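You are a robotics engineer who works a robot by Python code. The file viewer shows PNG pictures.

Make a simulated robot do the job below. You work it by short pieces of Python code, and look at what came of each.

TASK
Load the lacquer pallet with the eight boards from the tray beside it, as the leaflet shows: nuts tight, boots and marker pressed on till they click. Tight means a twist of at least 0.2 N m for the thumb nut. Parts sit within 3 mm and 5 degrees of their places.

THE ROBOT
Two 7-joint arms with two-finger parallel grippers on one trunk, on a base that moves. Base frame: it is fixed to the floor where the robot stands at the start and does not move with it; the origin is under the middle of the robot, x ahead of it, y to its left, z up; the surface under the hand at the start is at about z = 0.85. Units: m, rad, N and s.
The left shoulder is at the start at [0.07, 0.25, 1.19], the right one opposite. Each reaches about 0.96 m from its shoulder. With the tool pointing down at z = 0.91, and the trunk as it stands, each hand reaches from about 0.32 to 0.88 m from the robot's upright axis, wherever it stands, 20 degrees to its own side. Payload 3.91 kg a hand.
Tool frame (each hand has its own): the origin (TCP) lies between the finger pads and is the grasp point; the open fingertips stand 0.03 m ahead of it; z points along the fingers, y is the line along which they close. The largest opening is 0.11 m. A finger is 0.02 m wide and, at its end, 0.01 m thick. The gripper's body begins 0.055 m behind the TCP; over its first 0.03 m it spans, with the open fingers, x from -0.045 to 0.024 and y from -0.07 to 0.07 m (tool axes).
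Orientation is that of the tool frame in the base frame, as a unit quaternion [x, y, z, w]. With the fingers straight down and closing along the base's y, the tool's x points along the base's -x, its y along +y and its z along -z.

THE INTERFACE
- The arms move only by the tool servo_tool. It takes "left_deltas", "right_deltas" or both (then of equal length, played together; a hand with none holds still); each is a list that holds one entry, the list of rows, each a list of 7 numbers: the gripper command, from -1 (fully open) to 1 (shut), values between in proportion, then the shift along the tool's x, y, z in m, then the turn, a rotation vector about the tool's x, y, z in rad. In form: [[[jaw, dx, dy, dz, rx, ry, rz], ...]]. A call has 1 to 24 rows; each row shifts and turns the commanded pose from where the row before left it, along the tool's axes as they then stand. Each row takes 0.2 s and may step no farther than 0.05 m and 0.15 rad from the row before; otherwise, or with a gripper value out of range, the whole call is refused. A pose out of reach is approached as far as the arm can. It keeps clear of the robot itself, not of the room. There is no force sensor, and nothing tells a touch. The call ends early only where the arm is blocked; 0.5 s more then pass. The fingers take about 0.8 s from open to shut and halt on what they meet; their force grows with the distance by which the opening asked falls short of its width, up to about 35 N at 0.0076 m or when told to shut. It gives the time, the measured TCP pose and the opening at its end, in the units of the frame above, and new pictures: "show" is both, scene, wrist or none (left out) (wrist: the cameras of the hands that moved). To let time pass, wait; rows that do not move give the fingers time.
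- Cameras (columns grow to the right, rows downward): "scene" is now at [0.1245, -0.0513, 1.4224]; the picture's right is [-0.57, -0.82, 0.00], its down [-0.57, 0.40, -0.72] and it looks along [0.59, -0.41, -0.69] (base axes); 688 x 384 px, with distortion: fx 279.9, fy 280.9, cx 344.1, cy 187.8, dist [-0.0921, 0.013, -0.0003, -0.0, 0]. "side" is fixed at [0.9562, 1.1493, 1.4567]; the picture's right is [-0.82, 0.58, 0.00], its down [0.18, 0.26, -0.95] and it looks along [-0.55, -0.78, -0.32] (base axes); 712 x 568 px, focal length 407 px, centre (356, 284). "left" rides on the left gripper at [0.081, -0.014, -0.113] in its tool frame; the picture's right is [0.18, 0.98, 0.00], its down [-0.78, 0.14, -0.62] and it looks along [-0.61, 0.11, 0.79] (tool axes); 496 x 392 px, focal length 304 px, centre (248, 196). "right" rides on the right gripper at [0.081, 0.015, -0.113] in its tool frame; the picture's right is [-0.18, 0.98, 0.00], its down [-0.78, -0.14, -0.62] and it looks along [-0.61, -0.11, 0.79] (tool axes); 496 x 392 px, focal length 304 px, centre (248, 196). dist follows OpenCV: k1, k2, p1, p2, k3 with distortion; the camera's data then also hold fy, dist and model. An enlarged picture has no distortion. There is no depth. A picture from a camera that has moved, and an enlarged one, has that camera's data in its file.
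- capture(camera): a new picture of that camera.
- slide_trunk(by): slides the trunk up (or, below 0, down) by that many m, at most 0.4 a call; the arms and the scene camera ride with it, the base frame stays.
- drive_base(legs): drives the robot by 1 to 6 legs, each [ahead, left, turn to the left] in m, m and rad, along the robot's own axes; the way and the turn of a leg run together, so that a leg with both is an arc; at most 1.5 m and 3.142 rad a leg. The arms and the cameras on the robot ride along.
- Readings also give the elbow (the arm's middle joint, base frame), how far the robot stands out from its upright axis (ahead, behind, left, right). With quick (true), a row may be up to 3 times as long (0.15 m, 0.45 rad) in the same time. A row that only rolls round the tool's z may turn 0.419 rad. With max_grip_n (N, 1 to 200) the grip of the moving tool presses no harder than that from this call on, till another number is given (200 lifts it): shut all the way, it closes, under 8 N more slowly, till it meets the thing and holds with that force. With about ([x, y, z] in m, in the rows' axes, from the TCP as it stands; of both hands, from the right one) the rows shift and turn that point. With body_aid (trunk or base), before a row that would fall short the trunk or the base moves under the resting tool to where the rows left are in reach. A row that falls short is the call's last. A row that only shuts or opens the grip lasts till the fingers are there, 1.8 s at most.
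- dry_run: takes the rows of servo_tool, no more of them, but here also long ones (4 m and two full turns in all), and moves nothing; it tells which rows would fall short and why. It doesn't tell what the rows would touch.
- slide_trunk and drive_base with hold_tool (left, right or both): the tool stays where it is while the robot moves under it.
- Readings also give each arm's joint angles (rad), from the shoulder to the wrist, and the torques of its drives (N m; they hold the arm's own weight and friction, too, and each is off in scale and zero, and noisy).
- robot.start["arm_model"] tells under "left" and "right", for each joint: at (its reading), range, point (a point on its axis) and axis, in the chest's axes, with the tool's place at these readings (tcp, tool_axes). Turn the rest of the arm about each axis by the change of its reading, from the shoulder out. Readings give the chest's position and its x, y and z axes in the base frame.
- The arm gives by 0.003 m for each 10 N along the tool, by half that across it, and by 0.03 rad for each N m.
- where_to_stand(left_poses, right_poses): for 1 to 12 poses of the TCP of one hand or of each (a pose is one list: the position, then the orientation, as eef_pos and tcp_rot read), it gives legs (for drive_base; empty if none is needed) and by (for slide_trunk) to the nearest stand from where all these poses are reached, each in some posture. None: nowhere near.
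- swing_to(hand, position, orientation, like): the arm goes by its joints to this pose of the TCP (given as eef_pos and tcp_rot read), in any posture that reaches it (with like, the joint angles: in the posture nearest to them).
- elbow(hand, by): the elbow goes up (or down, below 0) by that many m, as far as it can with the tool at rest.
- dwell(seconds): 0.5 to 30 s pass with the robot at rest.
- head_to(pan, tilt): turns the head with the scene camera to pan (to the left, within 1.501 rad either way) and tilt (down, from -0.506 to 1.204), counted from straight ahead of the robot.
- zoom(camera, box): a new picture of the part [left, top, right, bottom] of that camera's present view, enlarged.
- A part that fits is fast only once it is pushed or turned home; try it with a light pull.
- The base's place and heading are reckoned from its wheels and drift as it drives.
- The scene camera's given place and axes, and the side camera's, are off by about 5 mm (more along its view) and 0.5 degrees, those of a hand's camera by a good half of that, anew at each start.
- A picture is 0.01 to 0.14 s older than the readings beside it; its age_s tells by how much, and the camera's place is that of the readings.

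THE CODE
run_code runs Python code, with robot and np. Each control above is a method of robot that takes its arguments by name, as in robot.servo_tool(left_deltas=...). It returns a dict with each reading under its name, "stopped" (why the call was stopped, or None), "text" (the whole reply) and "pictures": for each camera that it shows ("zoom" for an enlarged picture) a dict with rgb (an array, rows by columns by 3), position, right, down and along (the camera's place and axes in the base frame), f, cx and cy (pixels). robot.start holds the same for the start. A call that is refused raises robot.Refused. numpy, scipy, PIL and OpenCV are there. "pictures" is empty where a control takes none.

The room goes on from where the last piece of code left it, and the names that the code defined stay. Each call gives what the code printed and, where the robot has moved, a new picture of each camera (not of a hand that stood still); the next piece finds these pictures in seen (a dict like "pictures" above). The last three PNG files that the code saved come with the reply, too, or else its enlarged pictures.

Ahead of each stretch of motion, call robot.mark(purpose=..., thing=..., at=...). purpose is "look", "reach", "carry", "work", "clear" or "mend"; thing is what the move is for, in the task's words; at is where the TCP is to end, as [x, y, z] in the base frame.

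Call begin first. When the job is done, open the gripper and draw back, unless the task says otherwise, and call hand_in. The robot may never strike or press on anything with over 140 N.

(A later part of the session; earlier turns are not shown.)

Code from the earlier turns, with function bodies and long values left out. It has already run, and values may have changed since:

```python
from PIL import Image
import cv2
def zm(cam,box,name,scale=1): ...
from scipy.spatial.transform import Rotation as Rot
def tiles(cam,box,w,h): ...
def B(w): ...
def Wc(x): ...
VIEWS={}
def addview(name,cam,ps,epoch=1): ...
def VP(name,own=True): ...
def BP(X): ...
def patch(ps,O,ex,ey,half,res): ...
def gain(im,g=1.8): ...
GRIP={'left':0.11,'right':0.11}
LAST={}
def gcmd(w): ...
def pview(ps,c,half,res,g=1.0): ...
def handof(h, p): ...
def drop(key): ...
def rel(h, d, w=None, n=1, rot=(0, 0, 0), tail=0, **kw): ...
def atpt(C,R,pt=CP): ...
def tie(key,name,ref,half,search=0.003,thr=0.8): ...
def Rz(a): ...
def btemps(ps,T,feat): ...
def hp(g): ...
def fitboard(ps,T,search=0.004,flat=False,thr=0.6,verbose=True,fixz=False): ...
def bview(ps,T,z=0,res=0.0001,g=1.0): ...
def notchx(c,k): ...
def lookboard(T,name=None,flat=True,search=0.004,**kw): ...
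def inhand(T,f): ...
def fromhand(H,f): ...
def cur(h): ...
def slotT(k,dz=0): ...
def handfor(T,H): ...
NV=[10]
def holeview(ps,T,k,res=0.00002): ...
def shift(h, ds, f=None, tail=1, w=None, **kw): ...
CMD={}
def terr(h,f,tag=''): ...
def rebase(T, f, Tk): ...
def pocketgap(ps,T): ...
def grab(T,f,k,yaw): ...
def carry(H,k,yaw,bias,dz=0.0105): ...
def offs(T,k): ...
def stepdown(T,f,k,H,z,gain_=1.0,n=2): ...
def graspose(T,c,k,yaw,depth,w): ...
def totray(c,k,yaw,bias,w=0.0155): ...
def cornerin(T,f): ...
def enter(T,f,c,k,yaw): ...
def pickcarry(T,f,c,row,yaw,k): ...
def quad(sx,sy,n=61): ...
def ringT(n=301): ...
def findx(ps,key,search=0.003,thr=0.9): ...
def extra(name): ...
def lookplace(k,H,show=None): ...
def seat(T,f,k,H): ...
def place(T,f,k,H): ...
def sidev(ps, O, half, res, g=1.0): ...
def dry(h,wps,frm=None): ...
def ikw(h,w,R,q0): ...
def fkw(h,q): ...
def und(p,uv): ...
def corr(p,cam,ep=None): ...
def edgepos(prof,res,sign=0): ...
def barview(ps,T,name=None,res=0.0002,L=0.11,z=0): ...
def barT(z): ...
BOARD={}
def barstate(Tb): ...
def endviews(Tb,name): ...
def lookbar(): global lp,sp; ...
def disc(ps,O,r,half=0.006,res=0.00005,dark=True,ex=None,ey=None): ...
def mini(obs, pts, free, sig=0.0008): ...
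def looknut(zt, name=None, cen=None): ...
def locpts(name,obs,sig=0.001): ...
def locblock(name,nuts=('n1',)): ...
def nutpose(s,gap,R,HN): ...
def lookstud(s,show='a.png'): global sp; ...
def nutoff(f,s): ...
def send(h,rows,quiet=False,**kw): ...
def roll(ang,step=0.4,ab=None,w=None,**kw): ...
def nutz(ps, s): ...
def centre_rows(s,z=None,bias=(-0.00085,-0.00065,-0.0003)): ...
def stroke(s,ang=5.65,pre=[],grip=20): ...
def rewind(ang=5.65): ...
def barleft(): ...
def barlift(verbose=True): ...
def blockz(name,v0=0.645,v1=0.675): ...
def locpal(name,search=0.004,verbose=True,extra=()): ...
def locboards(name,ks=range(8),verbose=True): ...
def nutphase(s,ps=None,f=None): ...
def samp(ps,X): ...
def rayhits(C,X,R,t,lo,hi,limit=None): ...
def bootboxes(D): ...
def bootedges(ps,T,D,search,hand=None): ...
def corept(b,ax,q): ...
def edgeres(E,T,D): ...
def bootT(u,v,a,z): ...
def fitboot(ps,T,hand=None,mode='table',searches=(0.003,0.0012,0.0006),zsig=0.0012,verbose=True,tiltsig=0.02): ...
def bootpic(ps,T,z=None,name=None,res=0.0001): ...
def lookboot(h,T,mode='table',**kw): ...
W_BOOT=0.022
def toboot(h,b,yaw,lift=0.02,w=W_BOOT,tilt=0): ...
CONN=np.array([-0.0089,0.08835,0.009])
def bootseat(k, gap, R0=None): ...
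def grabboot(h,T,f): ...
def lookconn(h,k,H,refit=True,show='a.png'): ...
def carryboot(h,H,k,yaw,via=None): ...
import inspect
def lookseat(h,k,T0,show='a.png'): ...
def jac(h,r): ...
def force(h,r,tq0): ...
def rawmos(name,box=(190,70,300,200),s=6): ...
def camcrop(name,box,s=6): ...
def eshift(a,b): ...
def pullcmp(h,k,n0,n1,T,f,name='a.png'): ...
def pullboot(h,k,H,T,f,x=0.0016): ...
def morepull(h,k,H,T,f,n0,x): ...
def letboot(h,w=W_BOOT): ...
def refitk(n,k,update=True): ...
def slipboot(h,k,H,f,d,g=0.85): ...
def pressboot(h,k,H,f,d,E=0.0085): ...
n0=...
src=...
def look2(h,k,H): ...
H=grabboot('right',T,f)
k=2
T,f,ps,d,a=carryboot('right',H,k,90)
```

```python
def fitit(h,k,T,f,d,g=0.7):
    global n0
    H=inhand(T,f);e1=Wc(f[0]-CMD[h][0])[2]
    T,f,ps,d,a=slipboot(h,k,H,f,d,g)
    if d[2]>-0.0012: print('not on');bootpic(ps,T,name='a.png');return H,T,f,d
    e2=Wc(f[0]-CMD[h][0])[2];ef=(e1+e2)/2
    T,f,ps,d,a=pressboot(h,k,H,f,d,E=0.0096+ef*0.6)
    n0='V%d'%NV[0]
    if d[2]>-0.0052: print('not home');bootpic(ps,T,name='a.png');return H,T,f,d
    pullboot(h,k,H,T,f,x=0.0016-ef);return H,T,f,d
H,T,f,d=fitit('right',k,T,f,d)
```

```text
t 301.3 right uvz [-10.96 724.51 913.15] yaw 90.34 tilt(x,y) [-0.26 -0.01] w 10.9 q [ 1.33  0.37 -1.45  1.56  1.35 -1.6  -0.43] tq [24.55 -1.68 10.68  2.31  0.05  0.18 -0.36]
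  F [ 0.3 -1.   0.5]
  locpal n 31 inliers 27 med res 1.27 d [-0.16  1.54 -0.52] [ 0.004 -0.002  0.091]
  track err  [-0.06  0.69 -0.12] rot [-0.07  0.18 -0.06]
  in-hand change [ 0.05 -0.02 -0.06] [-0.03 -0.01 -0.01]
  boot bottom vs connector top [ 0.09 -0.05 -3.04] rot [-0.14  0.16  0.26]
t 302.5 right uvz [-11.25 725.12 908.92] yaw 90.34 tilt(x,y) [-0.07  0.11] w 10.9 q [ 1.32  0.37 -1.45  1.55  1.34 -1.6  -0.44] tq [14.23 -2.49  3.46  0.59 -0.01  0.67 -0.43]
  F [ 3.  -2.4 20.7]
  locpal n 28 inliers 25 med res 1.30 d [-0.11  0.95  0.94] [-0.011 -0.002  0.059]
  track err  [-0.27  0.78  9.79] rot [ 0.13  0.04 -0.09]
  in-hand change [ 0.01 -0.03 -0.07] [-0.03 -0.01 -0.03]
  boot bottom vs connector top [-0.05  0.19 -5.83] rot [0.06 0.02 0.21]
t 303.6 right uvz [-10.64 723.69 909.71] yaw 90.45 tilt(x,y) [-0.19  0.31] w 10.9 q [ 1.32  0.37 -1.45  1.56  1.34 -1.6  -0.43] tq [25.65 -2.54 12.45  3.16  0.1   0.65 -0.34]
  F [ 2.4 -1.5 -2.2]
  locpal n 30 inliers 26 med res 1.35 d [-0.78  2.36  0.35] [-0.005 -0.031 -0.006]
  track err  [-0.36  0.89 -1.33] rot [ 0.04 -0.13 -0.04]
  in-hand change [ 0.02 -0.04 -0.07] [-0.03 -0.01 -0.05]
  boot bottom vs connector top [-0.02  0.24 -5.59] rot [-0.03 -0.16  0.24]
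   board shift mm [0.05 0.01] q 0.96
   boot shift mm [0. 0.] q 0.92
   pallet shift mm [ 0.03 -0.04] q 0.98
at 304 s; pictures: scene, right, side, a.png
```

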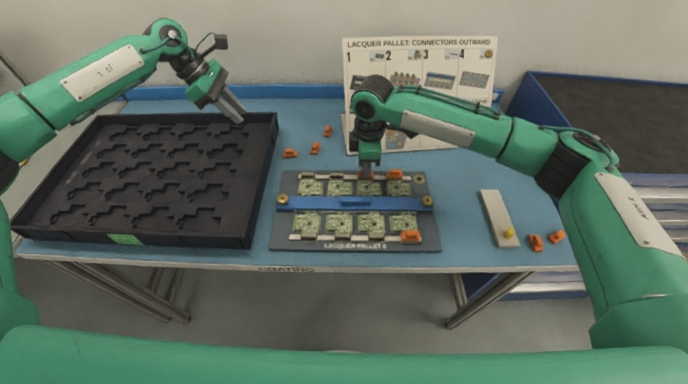

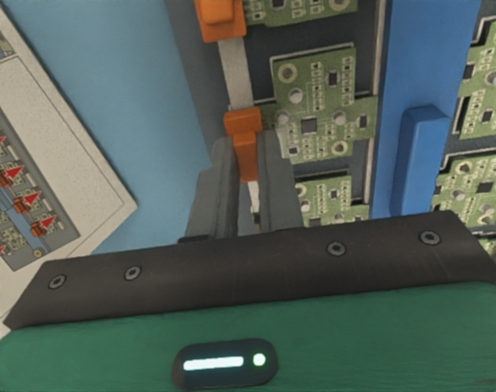

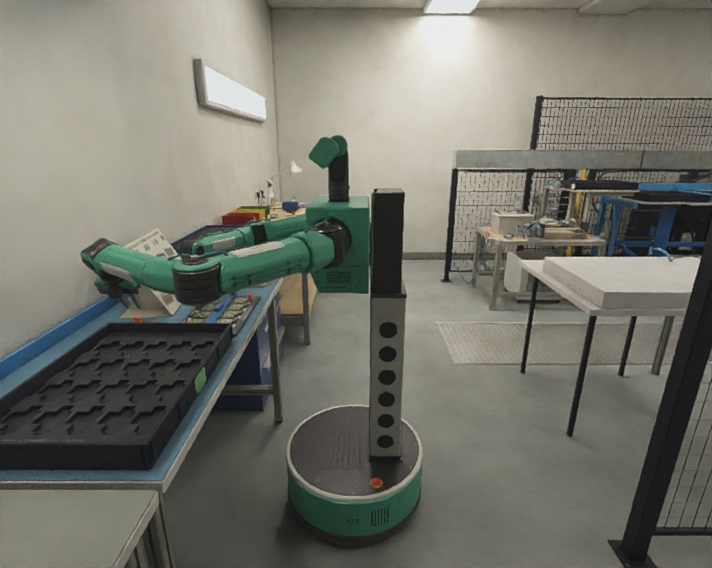

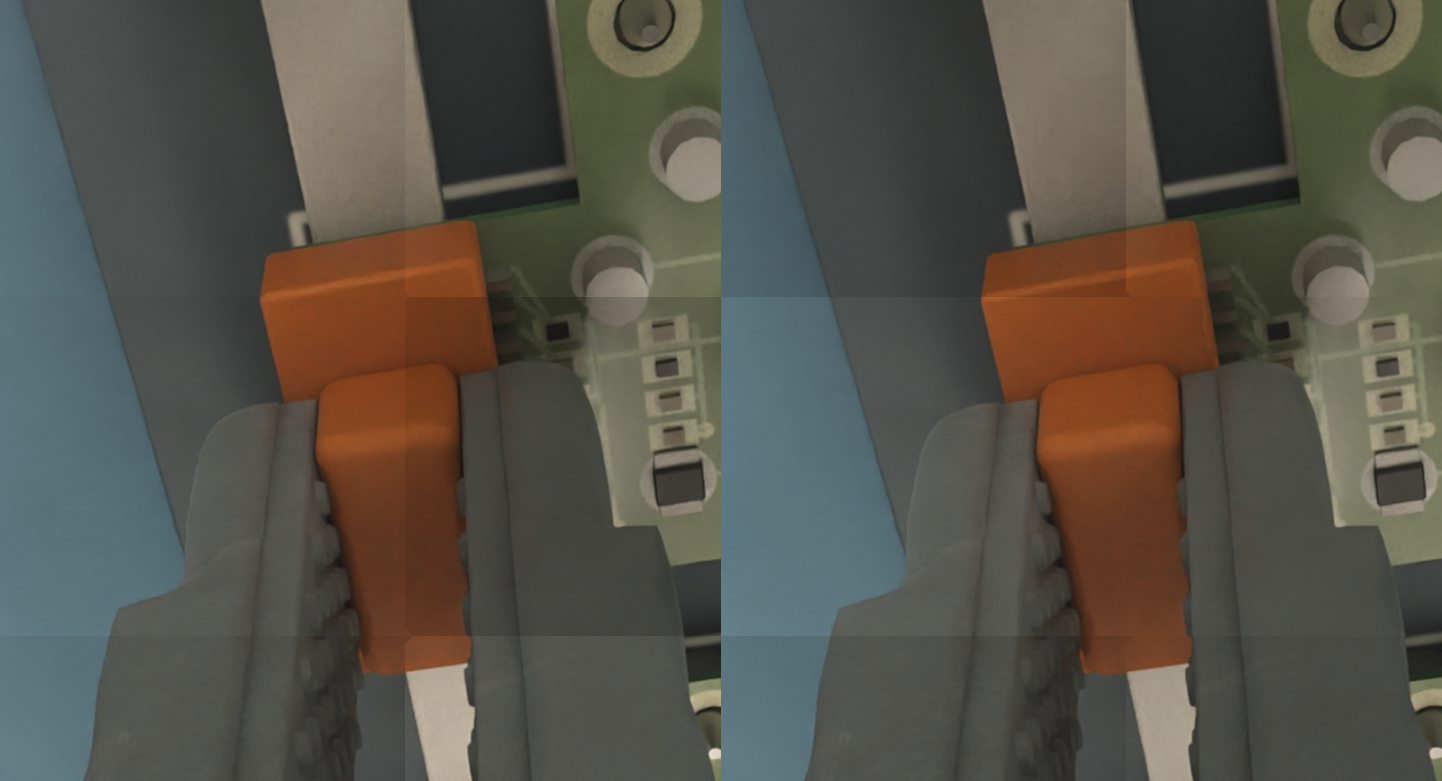

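```python
o=morepull('right',k,H,T,f,n0,0.0006)
```

```text
t 304.2 right uvz [-11.58 724.35 912.5 ] yaw 90.26 tilt(x,y) [-0.17  0.18] w 10.9 q [ 1.33  0.37 -1.45  1.56  1.34 -1.6  -0.43] tq [25.47 -3.47 11.4   2.5   0.31  0.29 -0.34]
  F [ 1.9 -0.3 -1.3]
  locpal n 31 inliers 28 med res 1.57 d [-0.08  2.09 -0.67] [-0.018 -0.02   0.147]
  track err  [-0.6   1.07 -0.19] rot [ 0.06 -0.02 -0.08]
  in-hand change [ 0.04 -0.03 -0.06] [-0.03 -0.01  0.01]
  boot bottom vs connector top [-0.31  0.42 -3.85] rot [-0.01 -0.04  0.26]
   board shift mm [ 1.13 -0.1 ] q 0.89
   boot shift mm [0.02 0.01] q 0.91
   pallet shift mm [nan nan] q 0.95
at 304 s; pictures: scene, side, a.png
```

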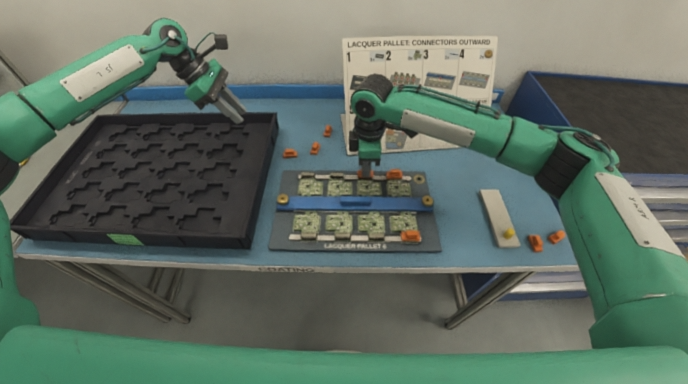

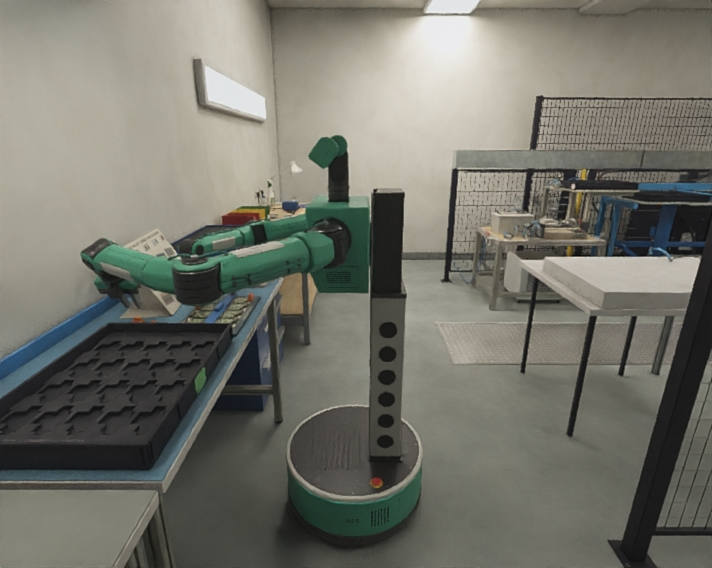

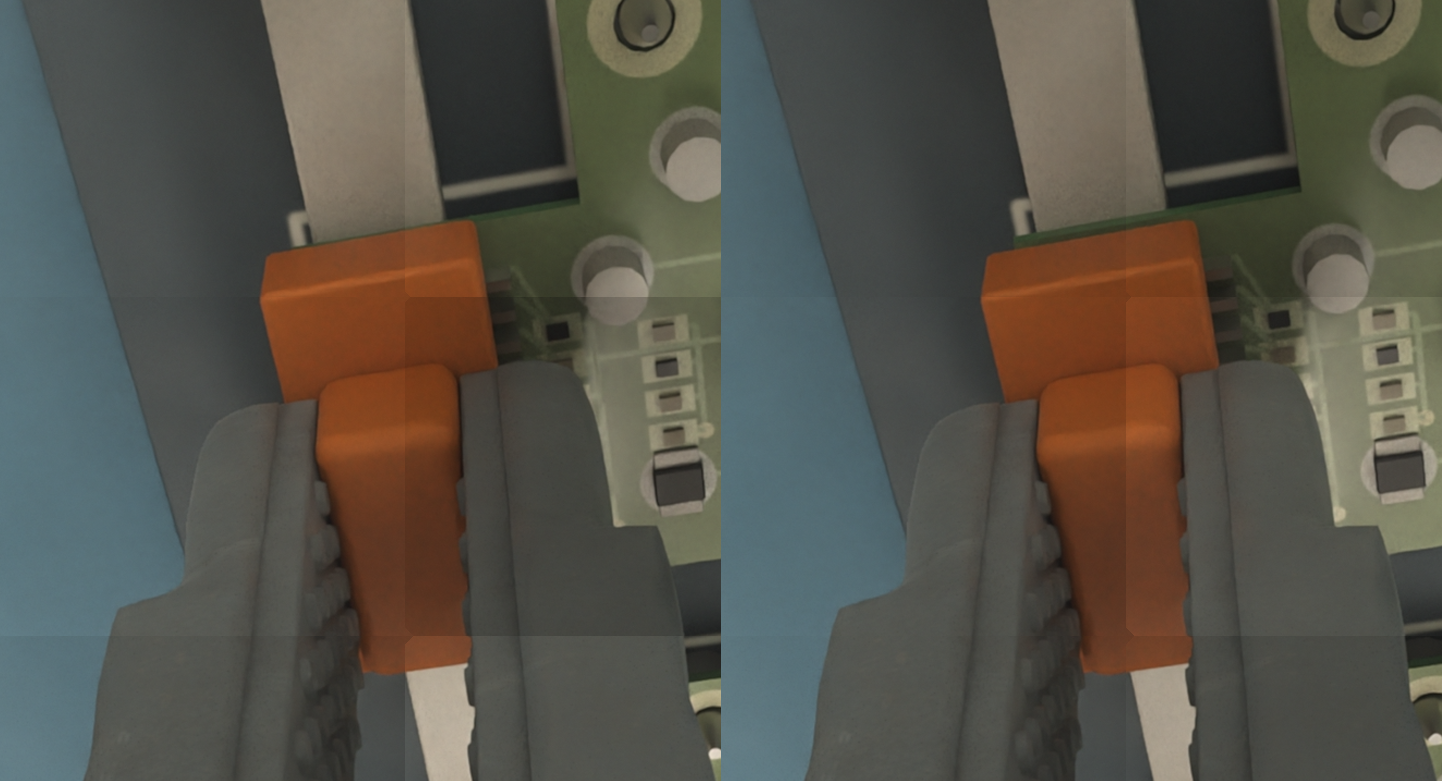

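```python
pz=zm('scene',[378,112,422,150],'a.png',2)
pz2=zm('right',[0,110,140,270],'b.png',2)
print([ (n,v['cam']) for n,v in VIEWS.items() if v['cam']=='scene'])
```

```text
[('S0', 'scene'), ('S1', 'scene'), ('S2', 'scene'), ('S3', 'scene'), ('S4', 'scene')]
at 304 s; pictures: a.png, b.png
```

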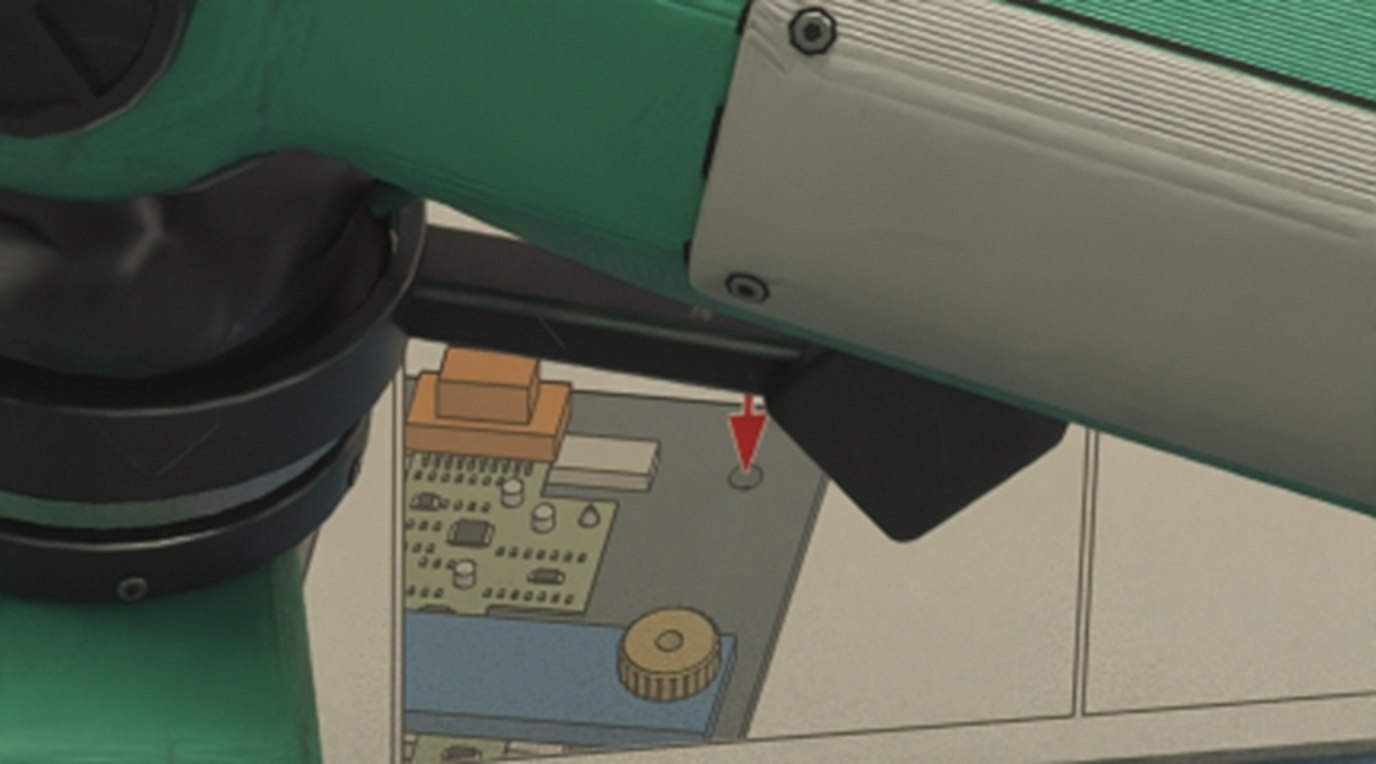

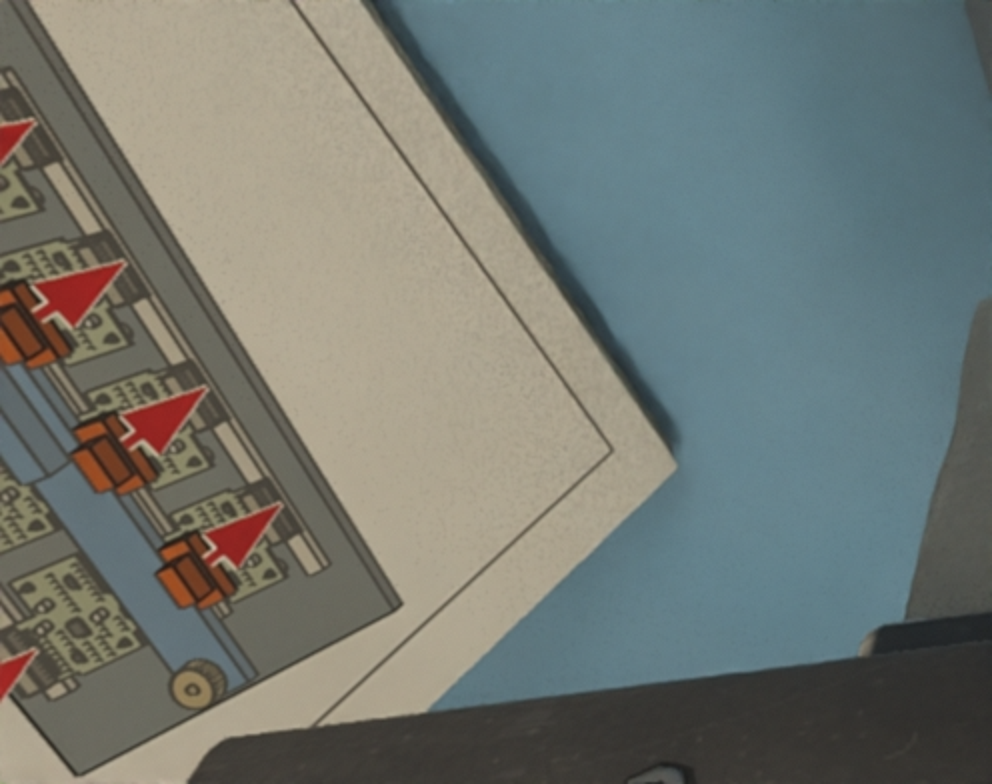

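```python
pz=zm('scene',[389,127,405,139],'a.png',2)
for nm in ['OUT','OUTL','BOUT','HOLES','OUTLINE']:
    if nm in globals(): print(nm,globals()[nm])
print(CONN, BP(BOARD[3][1]), BOARD[3][0].round(2))
# real board 3 seen from above, for comparison
ps3=VP('V93');Tb=BOARD[3]
im=patch(ps3,Tb[1]+Tb[0]@[0.005,0.06,0],Tb[0][:,0],Tb[0][:,1],(0.045,0.045),0.0001)
for x in range(0,901,100):
    cv2.line(im,(x,0),(x,12),(255,255,0),1);cv2.line(im,(0,x),(12,x),(255,255,0),1)
Image.fromarray(gain(im,1.2)).save('b.png')
```

```text
[-0.0089  0.0883  0.009 ] [0.1108 0.0004 0.0079] [[-0.57  0.82  0.  ]
 [-0.82 -0.57 -0.  ]
 [-0.   -0.    1.  ]]
at 304 s; pictures: a.png, b.png
```

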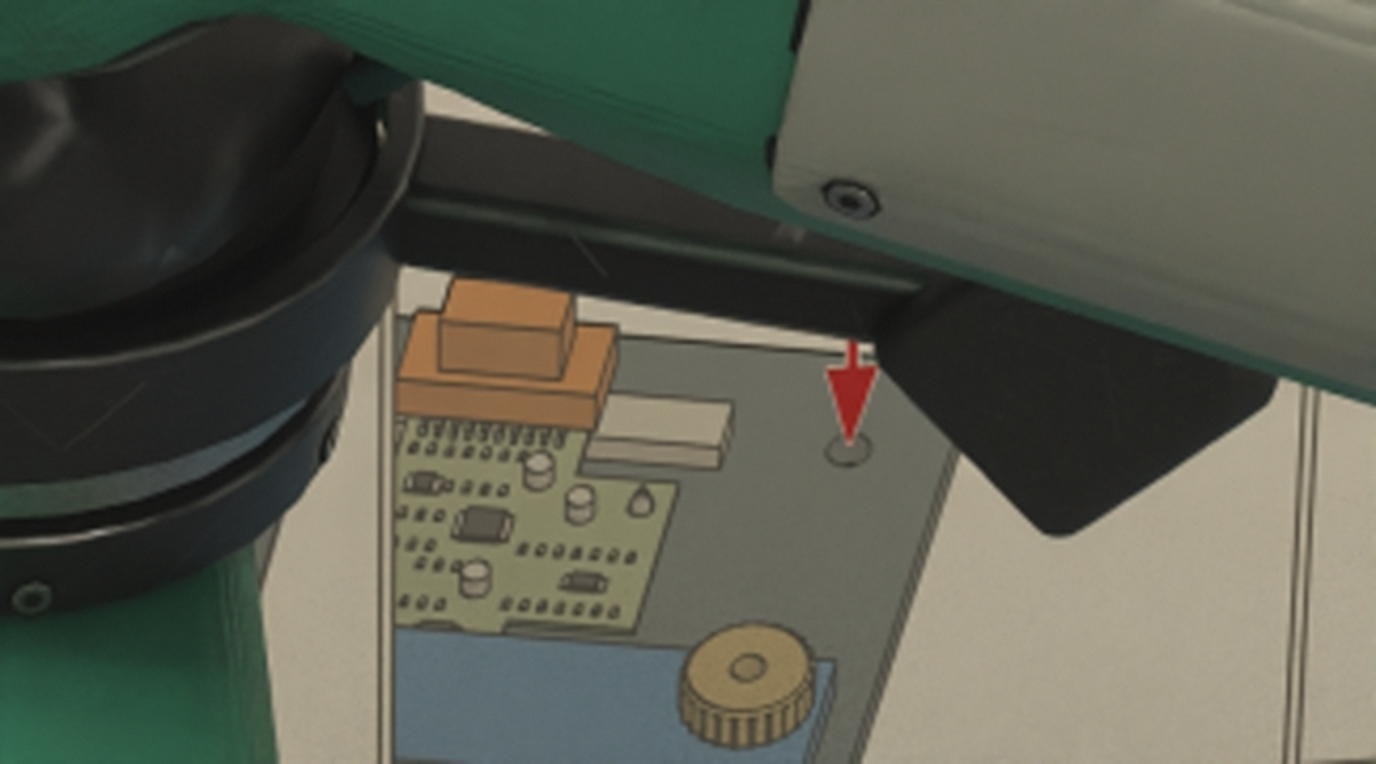

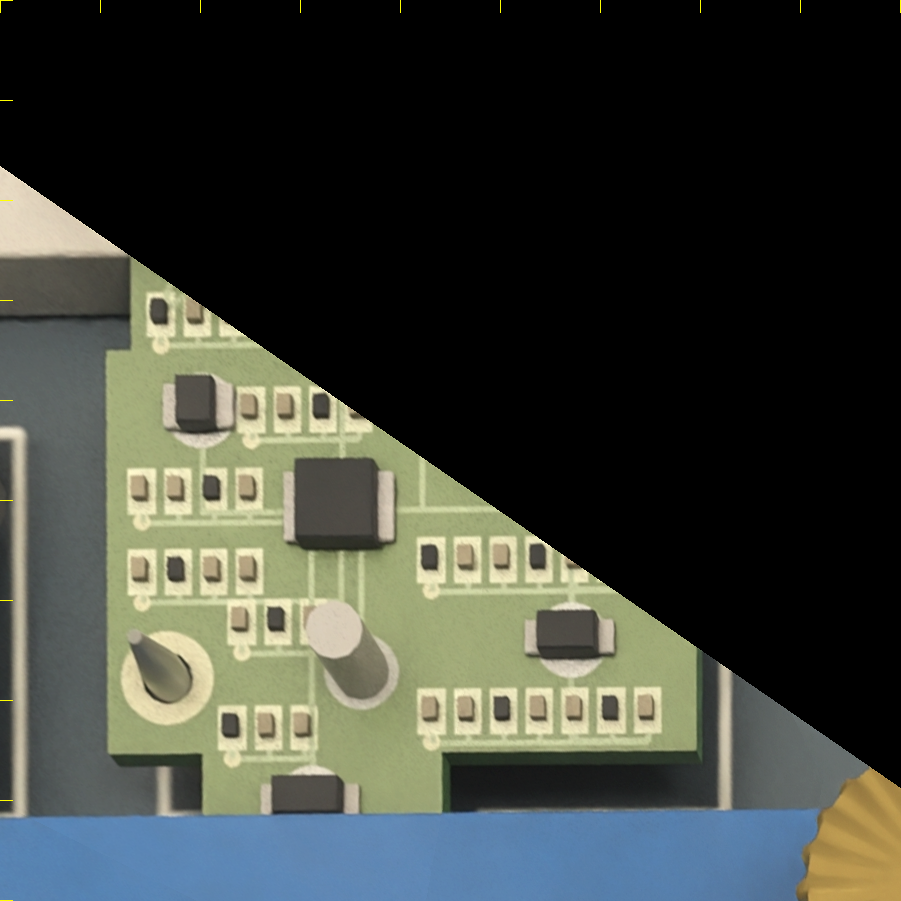

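```python
robot.mark(purpose="mend",thing="lift the freed boot clear to press it home again",at=list(B([-0.011,0.7254,0.919])))
r=shift('right',[[0,0,0.002],[0.0002,-0.0002,0.003],[0,0,0.002]],f=CMD['right'],tail=1)
T,f,ps,d,a=look2('right',k,H)
```

```text
t 305.3 right uvz [-11.41 724.15 918.66] yaw 90.31 tilt(x,y) [-0.29  0.19] w 10.9 q [ 1.33  0.37 -1.44  1.56  1.35 -1.61 -0.42] tq [25.2  -1.51 11.32  2.8   0.14  0.08 -0.37]
  locpal n 35 inliers 31 med res 1.48 d [-0.9   1.44  0.54] [-0.159 -0.022  0.08 ]
  track err  [-1.21  0.67  0.05] rot [ 0.02 -0.14 -0.09]
  in-hand change [ 0.03 -0.03 -0.09] [-0.03 -0.01 -0.06]
  boot bottom vs connector top [-0.65 -0.21  3.4 ] rot [-0.05 -0.17  0.17]
  board 2 n 13 conn moved [-0.08 -0.  ] turn 0.11 res 0.07
  refit d [-0.58 -0.21  3.4 ] rot [-0.05 -0.17  0.06]
at 305 s; pictures: scene, right, side, a.png
```

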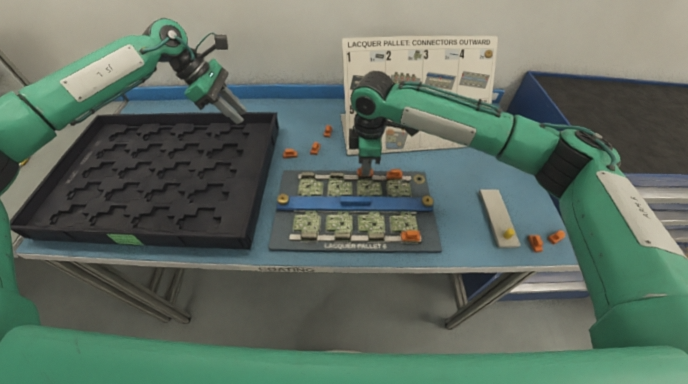

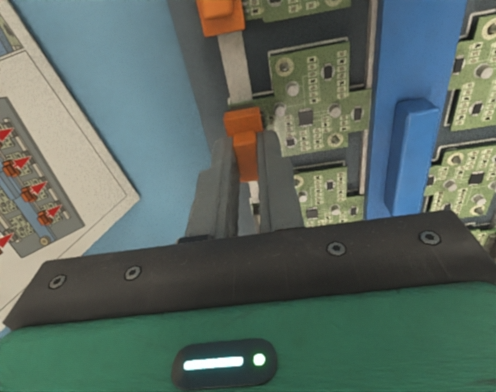

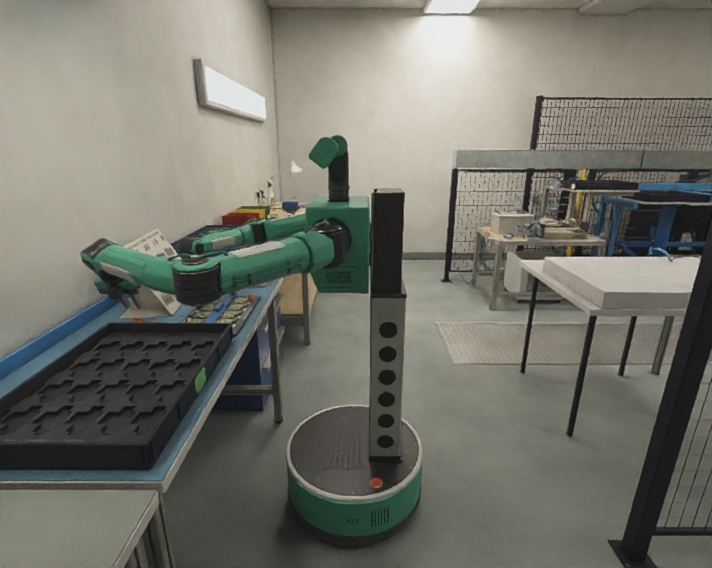

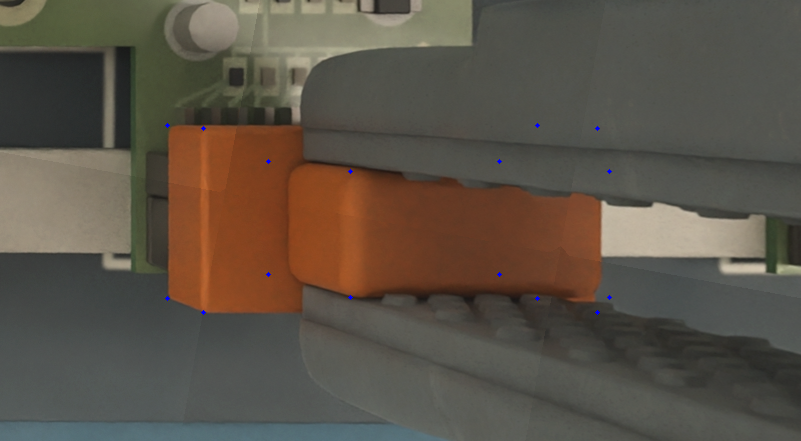

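```python
def fitit(h,k,T,f,d,g=0.7,E=0.0105,x=0.0010):
    global n0
    H=inhand(T,f);e1=Wc(f[0]-CMD[h][0])[2]
    T,f,ps,d,a=slipboot(h,k,H,f,d,g)
    if d[2]>-0.0012: print('not on');bootpic(ps,T,name='a.png');return H,T,f,d
    e2=Wc(f[0]-CMD[h][0])[2];ef=(e1+e2)/2
    T,f,ps,d,a=pressboot(h,k,H,f,d,E=E+ef*0.7)
    n0='V%d'%NV[0]
    if d[2]>-0.0052: print('not home');bootpic(ps,T,name='a.png');return H,T,f,d
    pullboot(h,k,H,T,f,x=x-ef);print('  free err %.2f'%(ef*1000));return H,T,f,d
H,T,f,d=fitit('right',k,T,f,d,E=0.012,x=0.0011)
```

```text
t 306.3 right uvz [-10.81 723.66 913.38] yaw 90.35 tilt(x,y) [-0.2   0.05] w 10.9 q [ 1.32  0.37 -1.44  1.56  1.34 -1.6  -0.43] tq [24.09 -0.89 10.36  2.47  0.13 -0.1  -0.37]
  F [-1.   0.3  2. ]
  locpal n 31 inliers 29 med res 1.39 d [-0.26  2.12 -0.59] [-0.025 -0.034  0.046]
  track err  [-0.59  0.63 -0.01] rot [ 0.03  0.12 -0.09]
  in-hand change [ 0.05  0.   -0.04] [-0.02 -0.01  0.04]
  boot bottom vs connector top [ 0.32 -0.09 -2.82] rot [-0.06  0.09  0.11]
t 307.9 right uvz [-10.55 723.12 909.13] yaw 90.28 tilt(x,y) [0.1  0.28] w 10.9 q [ 1.33  0.37 -1.46  1.55  1.34 -1.58 -0.43] tq [10.4  -1.4   0.91  0.72  0.35  0.7  -0.35]
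  F [ 2.7 -0.7 28.4]
  locpal n 28 inliers 25 med res 1.27 d [-0.8   2.89  0.86] [ 0.014 -0.045  0.072]
  track err  [-0.96  0.8  12.43] rot [ 0.33 -0.08 -0.13]
  in-hand change [ 0.03  0.03 -0.08] [-0.04 -0.01  0.01]
  boot bottom vs connector top [ 0.06  0.25 -5.54] rot [ 0.23 -0.11  0.04]
t 308.9 right uvz [-10.52 723.17 909.26] yaw 90.31 tilt(x,y) [0.05 0.25] w 10.9 q [ 1.33  0.37 -1.46  1.56  1.34 -1.59 -0.42] tq [23.43 -1.65 10.28  3.15  0.65 -0.15 -0.4 ]
  F [-0.3  2.6  1.9]
  locpal n 28 inliers 26 med res 1.19 d [-0.8   2.9   0.82] [ 0.022 -0.034  0.076]
  track err  [-0.94  0.82 -0.99] rot [ 0.26 -0.04 -0.1 ]
  in-hand change [ 0.02  0.02 -0.09] [-0.03 -0.01  0.02]
  boot bottom vs connector top [ 0.05  0.23 -5.44] rot [ 0.16 -0.08  0.07]
   board shift mm [0.02 0.01] q 0.97
   boot shift mm [0.01 0.02] q 0.91
   pallet shift mm [0.02 0.02] q 0.96
  free err 0.02
at 309 s; pictures: scene, right, side, a.png
```

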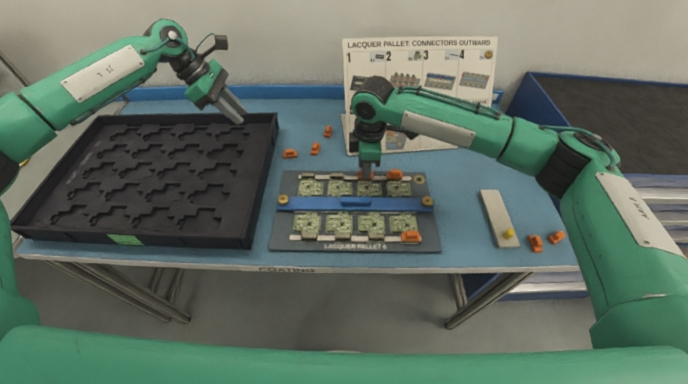

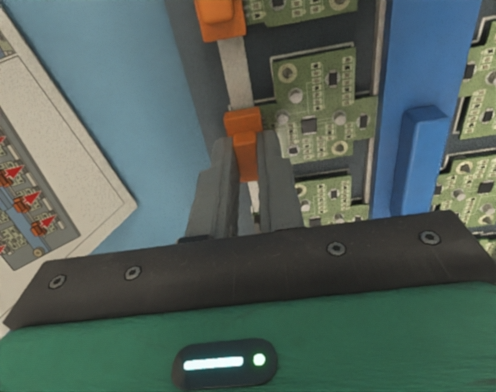

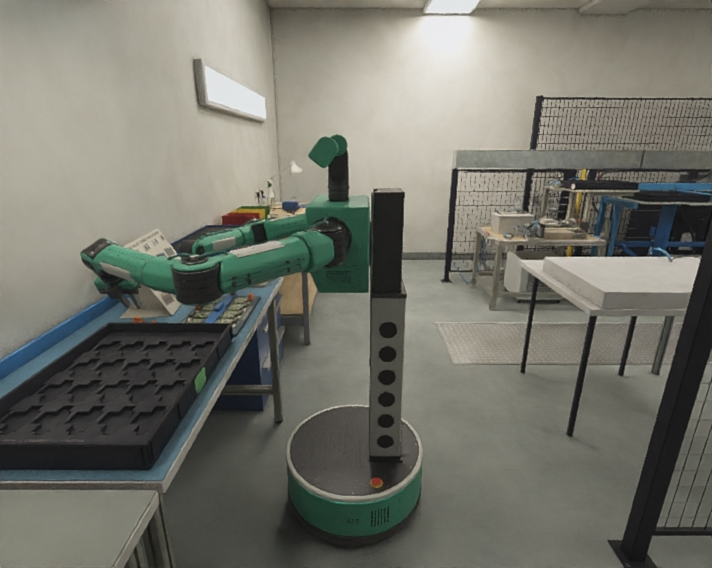

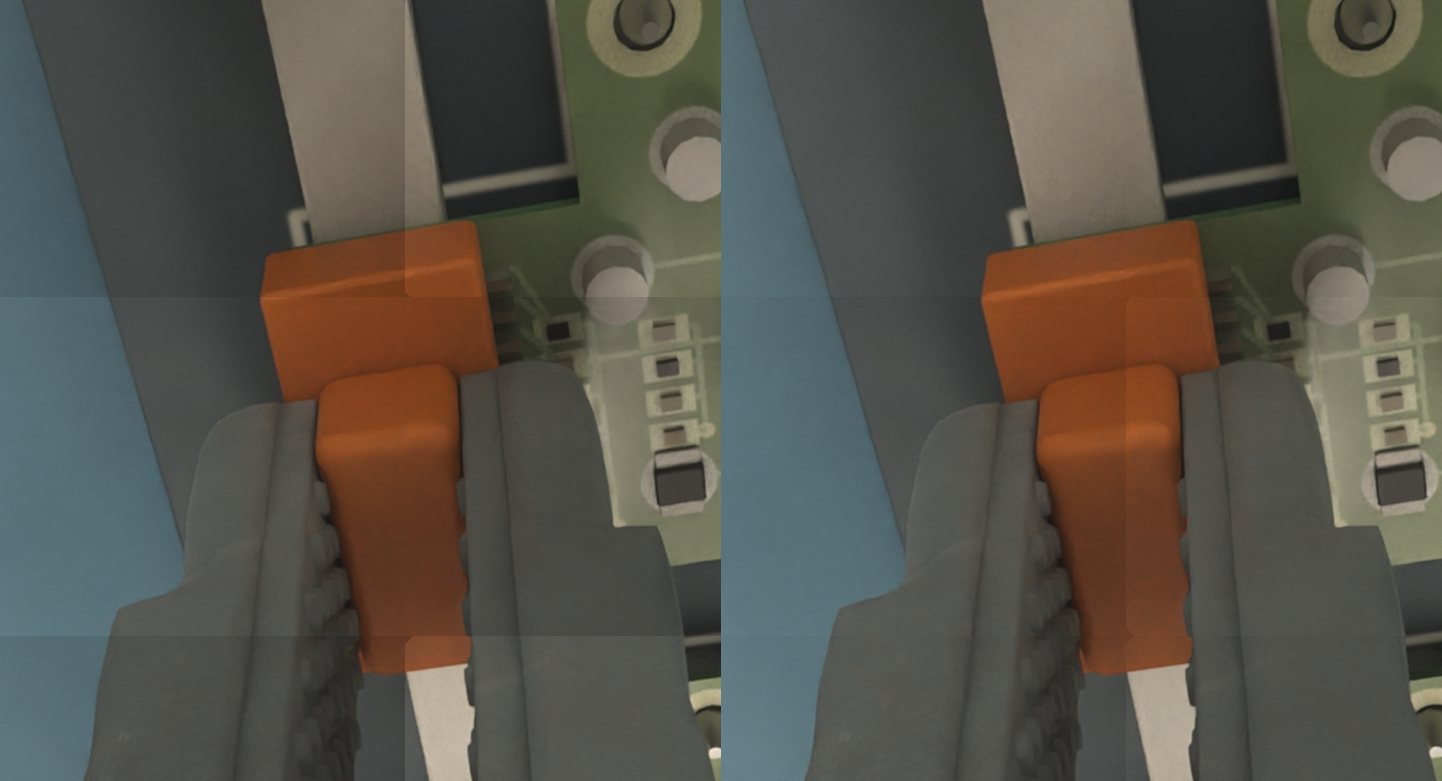

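```python
rs=[robot.capture(camera='right') for _ in range(6)]
print(rs[0].keys())
for q_ in rs: print(q_.get('right_joint torques'),q_.get('time'))
```

```text
dict_keys(['stopped', 'text', 'taken', 'pictures'])
None None
None None
None None
None None
None None
None None
at 309 s; pictures: none, as the robot has not moved
```

```python
r=robot.dwell(seconds=0.5);LAST['right']=r
print(r['right_joint torques'],force('right',r,np.array([24.7,-1.5,10.95,2.6,0.15,0.1,-0.37])).round(1))
o=lookconn('right',k,H,show=None);o=pullcmp('right',k,n0,'V%d'%NV[0],T,f)
```

```text
[23.94, -1.82, 10.69, 2.81, 0.64, -0.29, -0.34] [-0.7  2.7 -0.1]
  locpal n 28 inliers 26 med res 1.19 d [-0.83  2.98  0.91] [ 0.021 -0.034  0.085]
  track err  [-0.92  0.82 -0.98] rot [ 0.26 -0.03 -0.1 ]
  in-hand change [ 0.02  0.04 -0.09] [-0.04 -0.01  0.1 ]
  boot bottom vs connector top [ 0.06  0.21 -5.43] rot [ 0.15 -0.07  0.16]
   board shift mm [0.01 0.02] q 0.99
   boot shift mm [0.   0.01] q 0.98
   pallet shift mm [-0.09  0.05] q 0.99
at 309 s; pictures: scene, side, a.png
```

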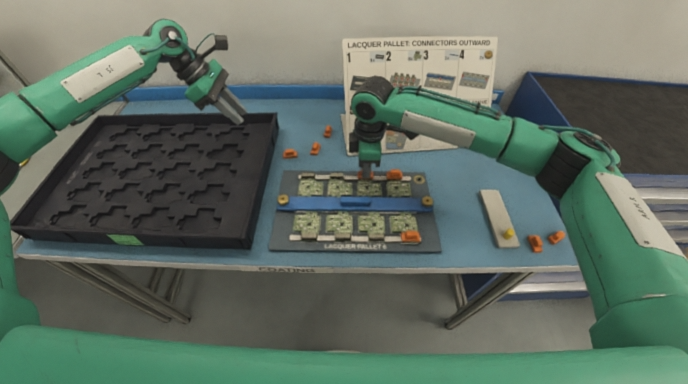

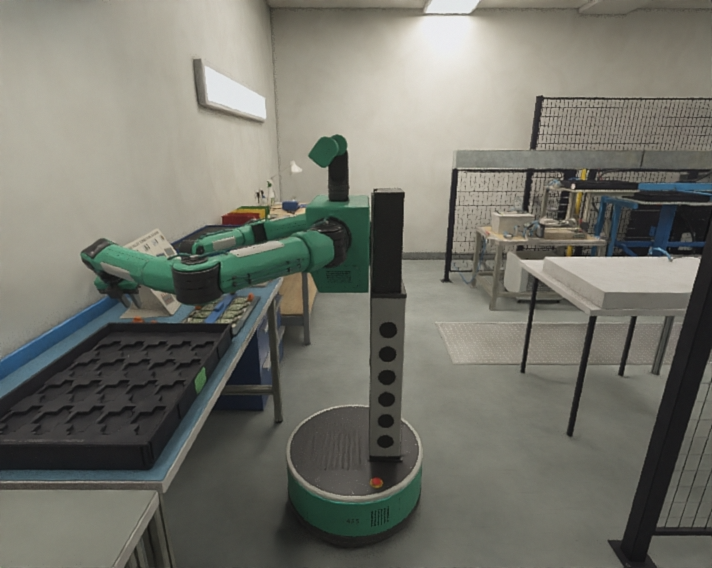

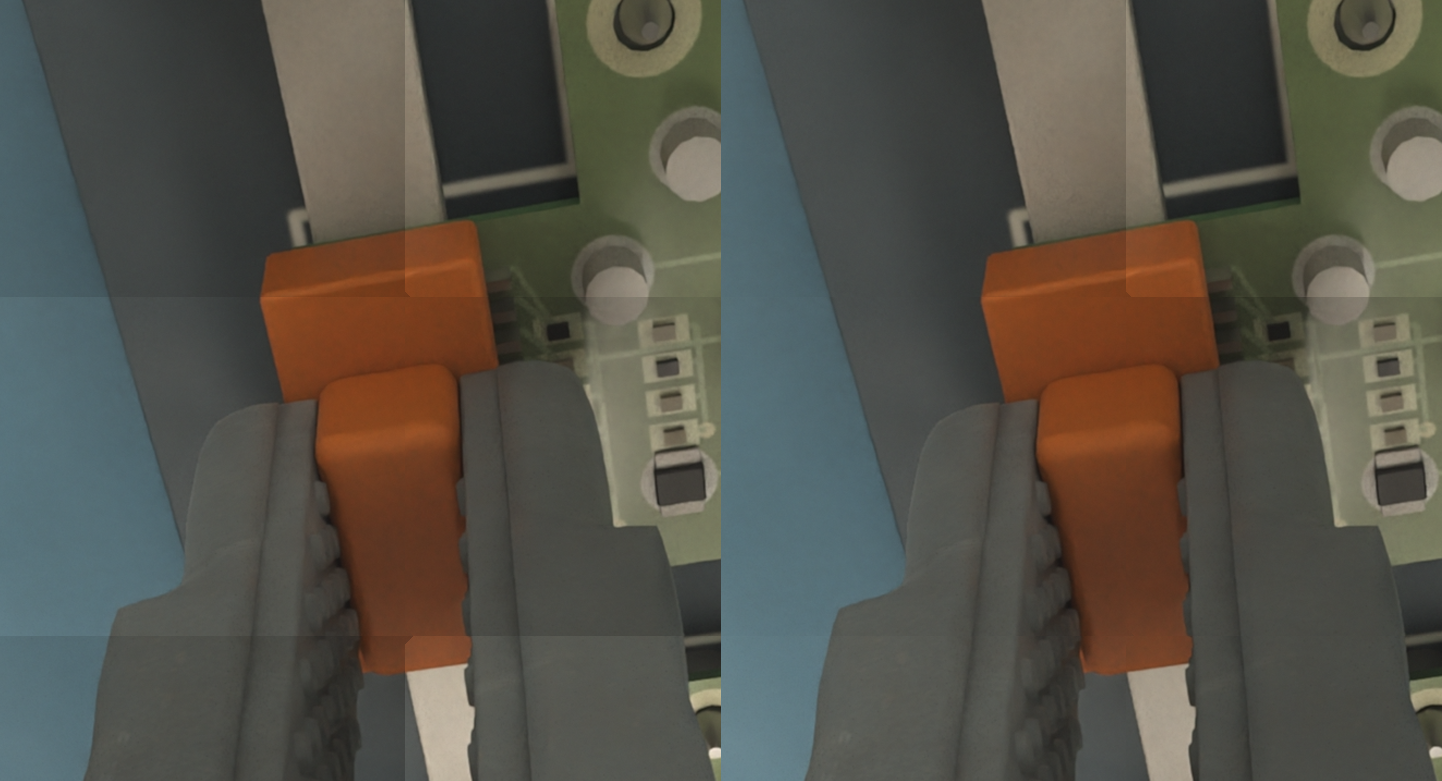

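```python
def letboot(h,w=W_BOOT,dz=-0.0008):
    robot.mark(purpose="clear",thing="let go of the seated boot",at=list(CMD[h][0]))
    GRIP[h]=w;r=send(h,[[gcmd(w)]+[float(x) for x in CMD[h][1].T@[0,0,dz]]+[0,0,0],[gcmd(w),0,0,0,0,0,0]],quiet=True)
    if r[h+'_grip_width']<0.017: r=send(h,[[gcmd(w),0,0,0,0,0,0]],quiet=True)
    print('  opened',r[h+'_grip_width']);assert r[h+'_grip_width']>0.017
letboot('right')
T,f=toboot('right','F',0.8)
```

```text
opened 0.0217
t 314.7 right uvz [379.41 541.37 893.43] yaw 0.85 tilt(x,y) [-0.07 -0.03] w 21.7 q [ 1.04  1.45 -1.32  2.11  1.38 -1.37  0.64] tq [ 9.85  7.15 10.06  1.61  0.19  0.04 -0.39]
  boot n 101 med 0.19 [380.6  542.71 850.18] [90.93  0.    0.  ]
  boot in tool [-1.3  -1.26 43.24] [179.92  -0.03 179.93]
at 315 s; pictures: scene, right, side, a.png
```

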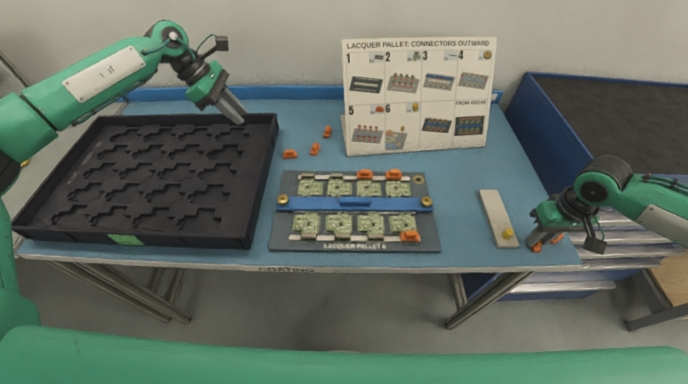

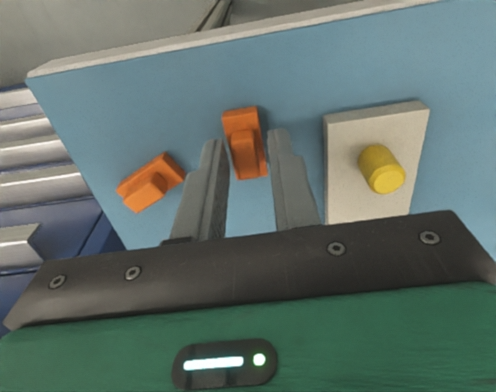

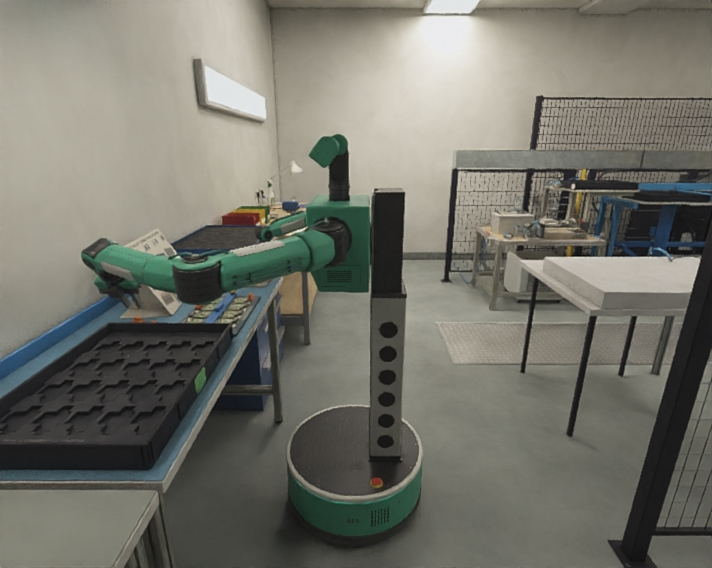

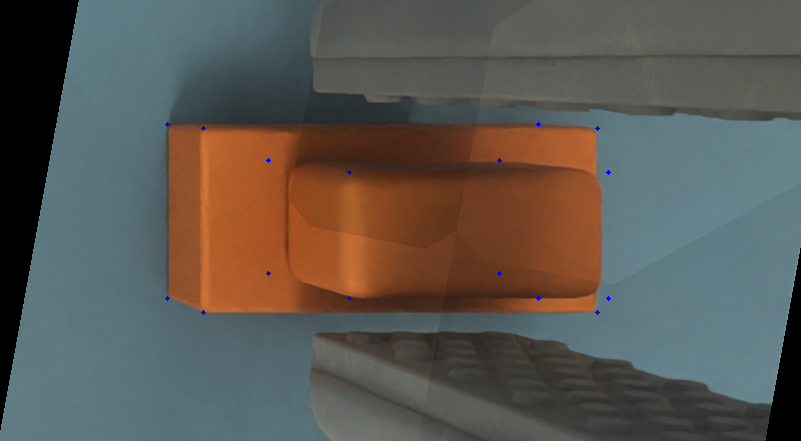

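```python
addview('MK1','right',tiles('right',[310,90,445,230],83,66));MK1boot=T
H=grabboot('right',T,f)
k=6
T,f,ps,d,a=carryboot('right',H,k,90)
```

```text
t 315.4 right uvz [380.1  539.82 890.23] yaw 0.77 tilt(x,y) [-0.17  0.16] w 10.9 q [ 1.04  1.45 -1.32  2.11  1.38 -1.36  0.64] tq [ 9.39  7.34  9.56  2.6   0.12  0.11 -0.35]
  boot n 37 med 0.19 [380.14 541.08 850.08] [90.46  0.    0.  ]
  boot in tool [-1.37 -0.18 40.15] [-179.68    0.16  179.83]
t 319.4 right uvz [  8.26 547.65 921.69] yaw 90.06 tilt(x,y) [-0.41  0.22] w 10.8 q [ 1.25  0.53 -1.45  2.13  1.32 -1.68 -0.02] tq [19.34 -1.02 10.45  3.09  0.19  0.17 -0.41]
  locpal n 33 inliers 32 med res 1.21 d [-1.08  0.14 -0.93] [-0.026 -0.148 -0.171]
  track err  [-1.1  -0.57  0.26] rot [-0.1   0.   -0.48]
  in-hand change [ 0.    0.1  -0.03] [-0.   -0.    0.13]
  boot bottom vs connector top [-0.7  -1.03  4.29] rot [-0.11 -0.   -0.36]
  board 6 n 11 conn moved [-0.13 -0.05] turn -0.15 res 0.07
  refit d [-0.57 -0.98  4.29] rot [-0.11 -0.   -0.21]
at 319 s; pictures: scene, right, side, a.png
```

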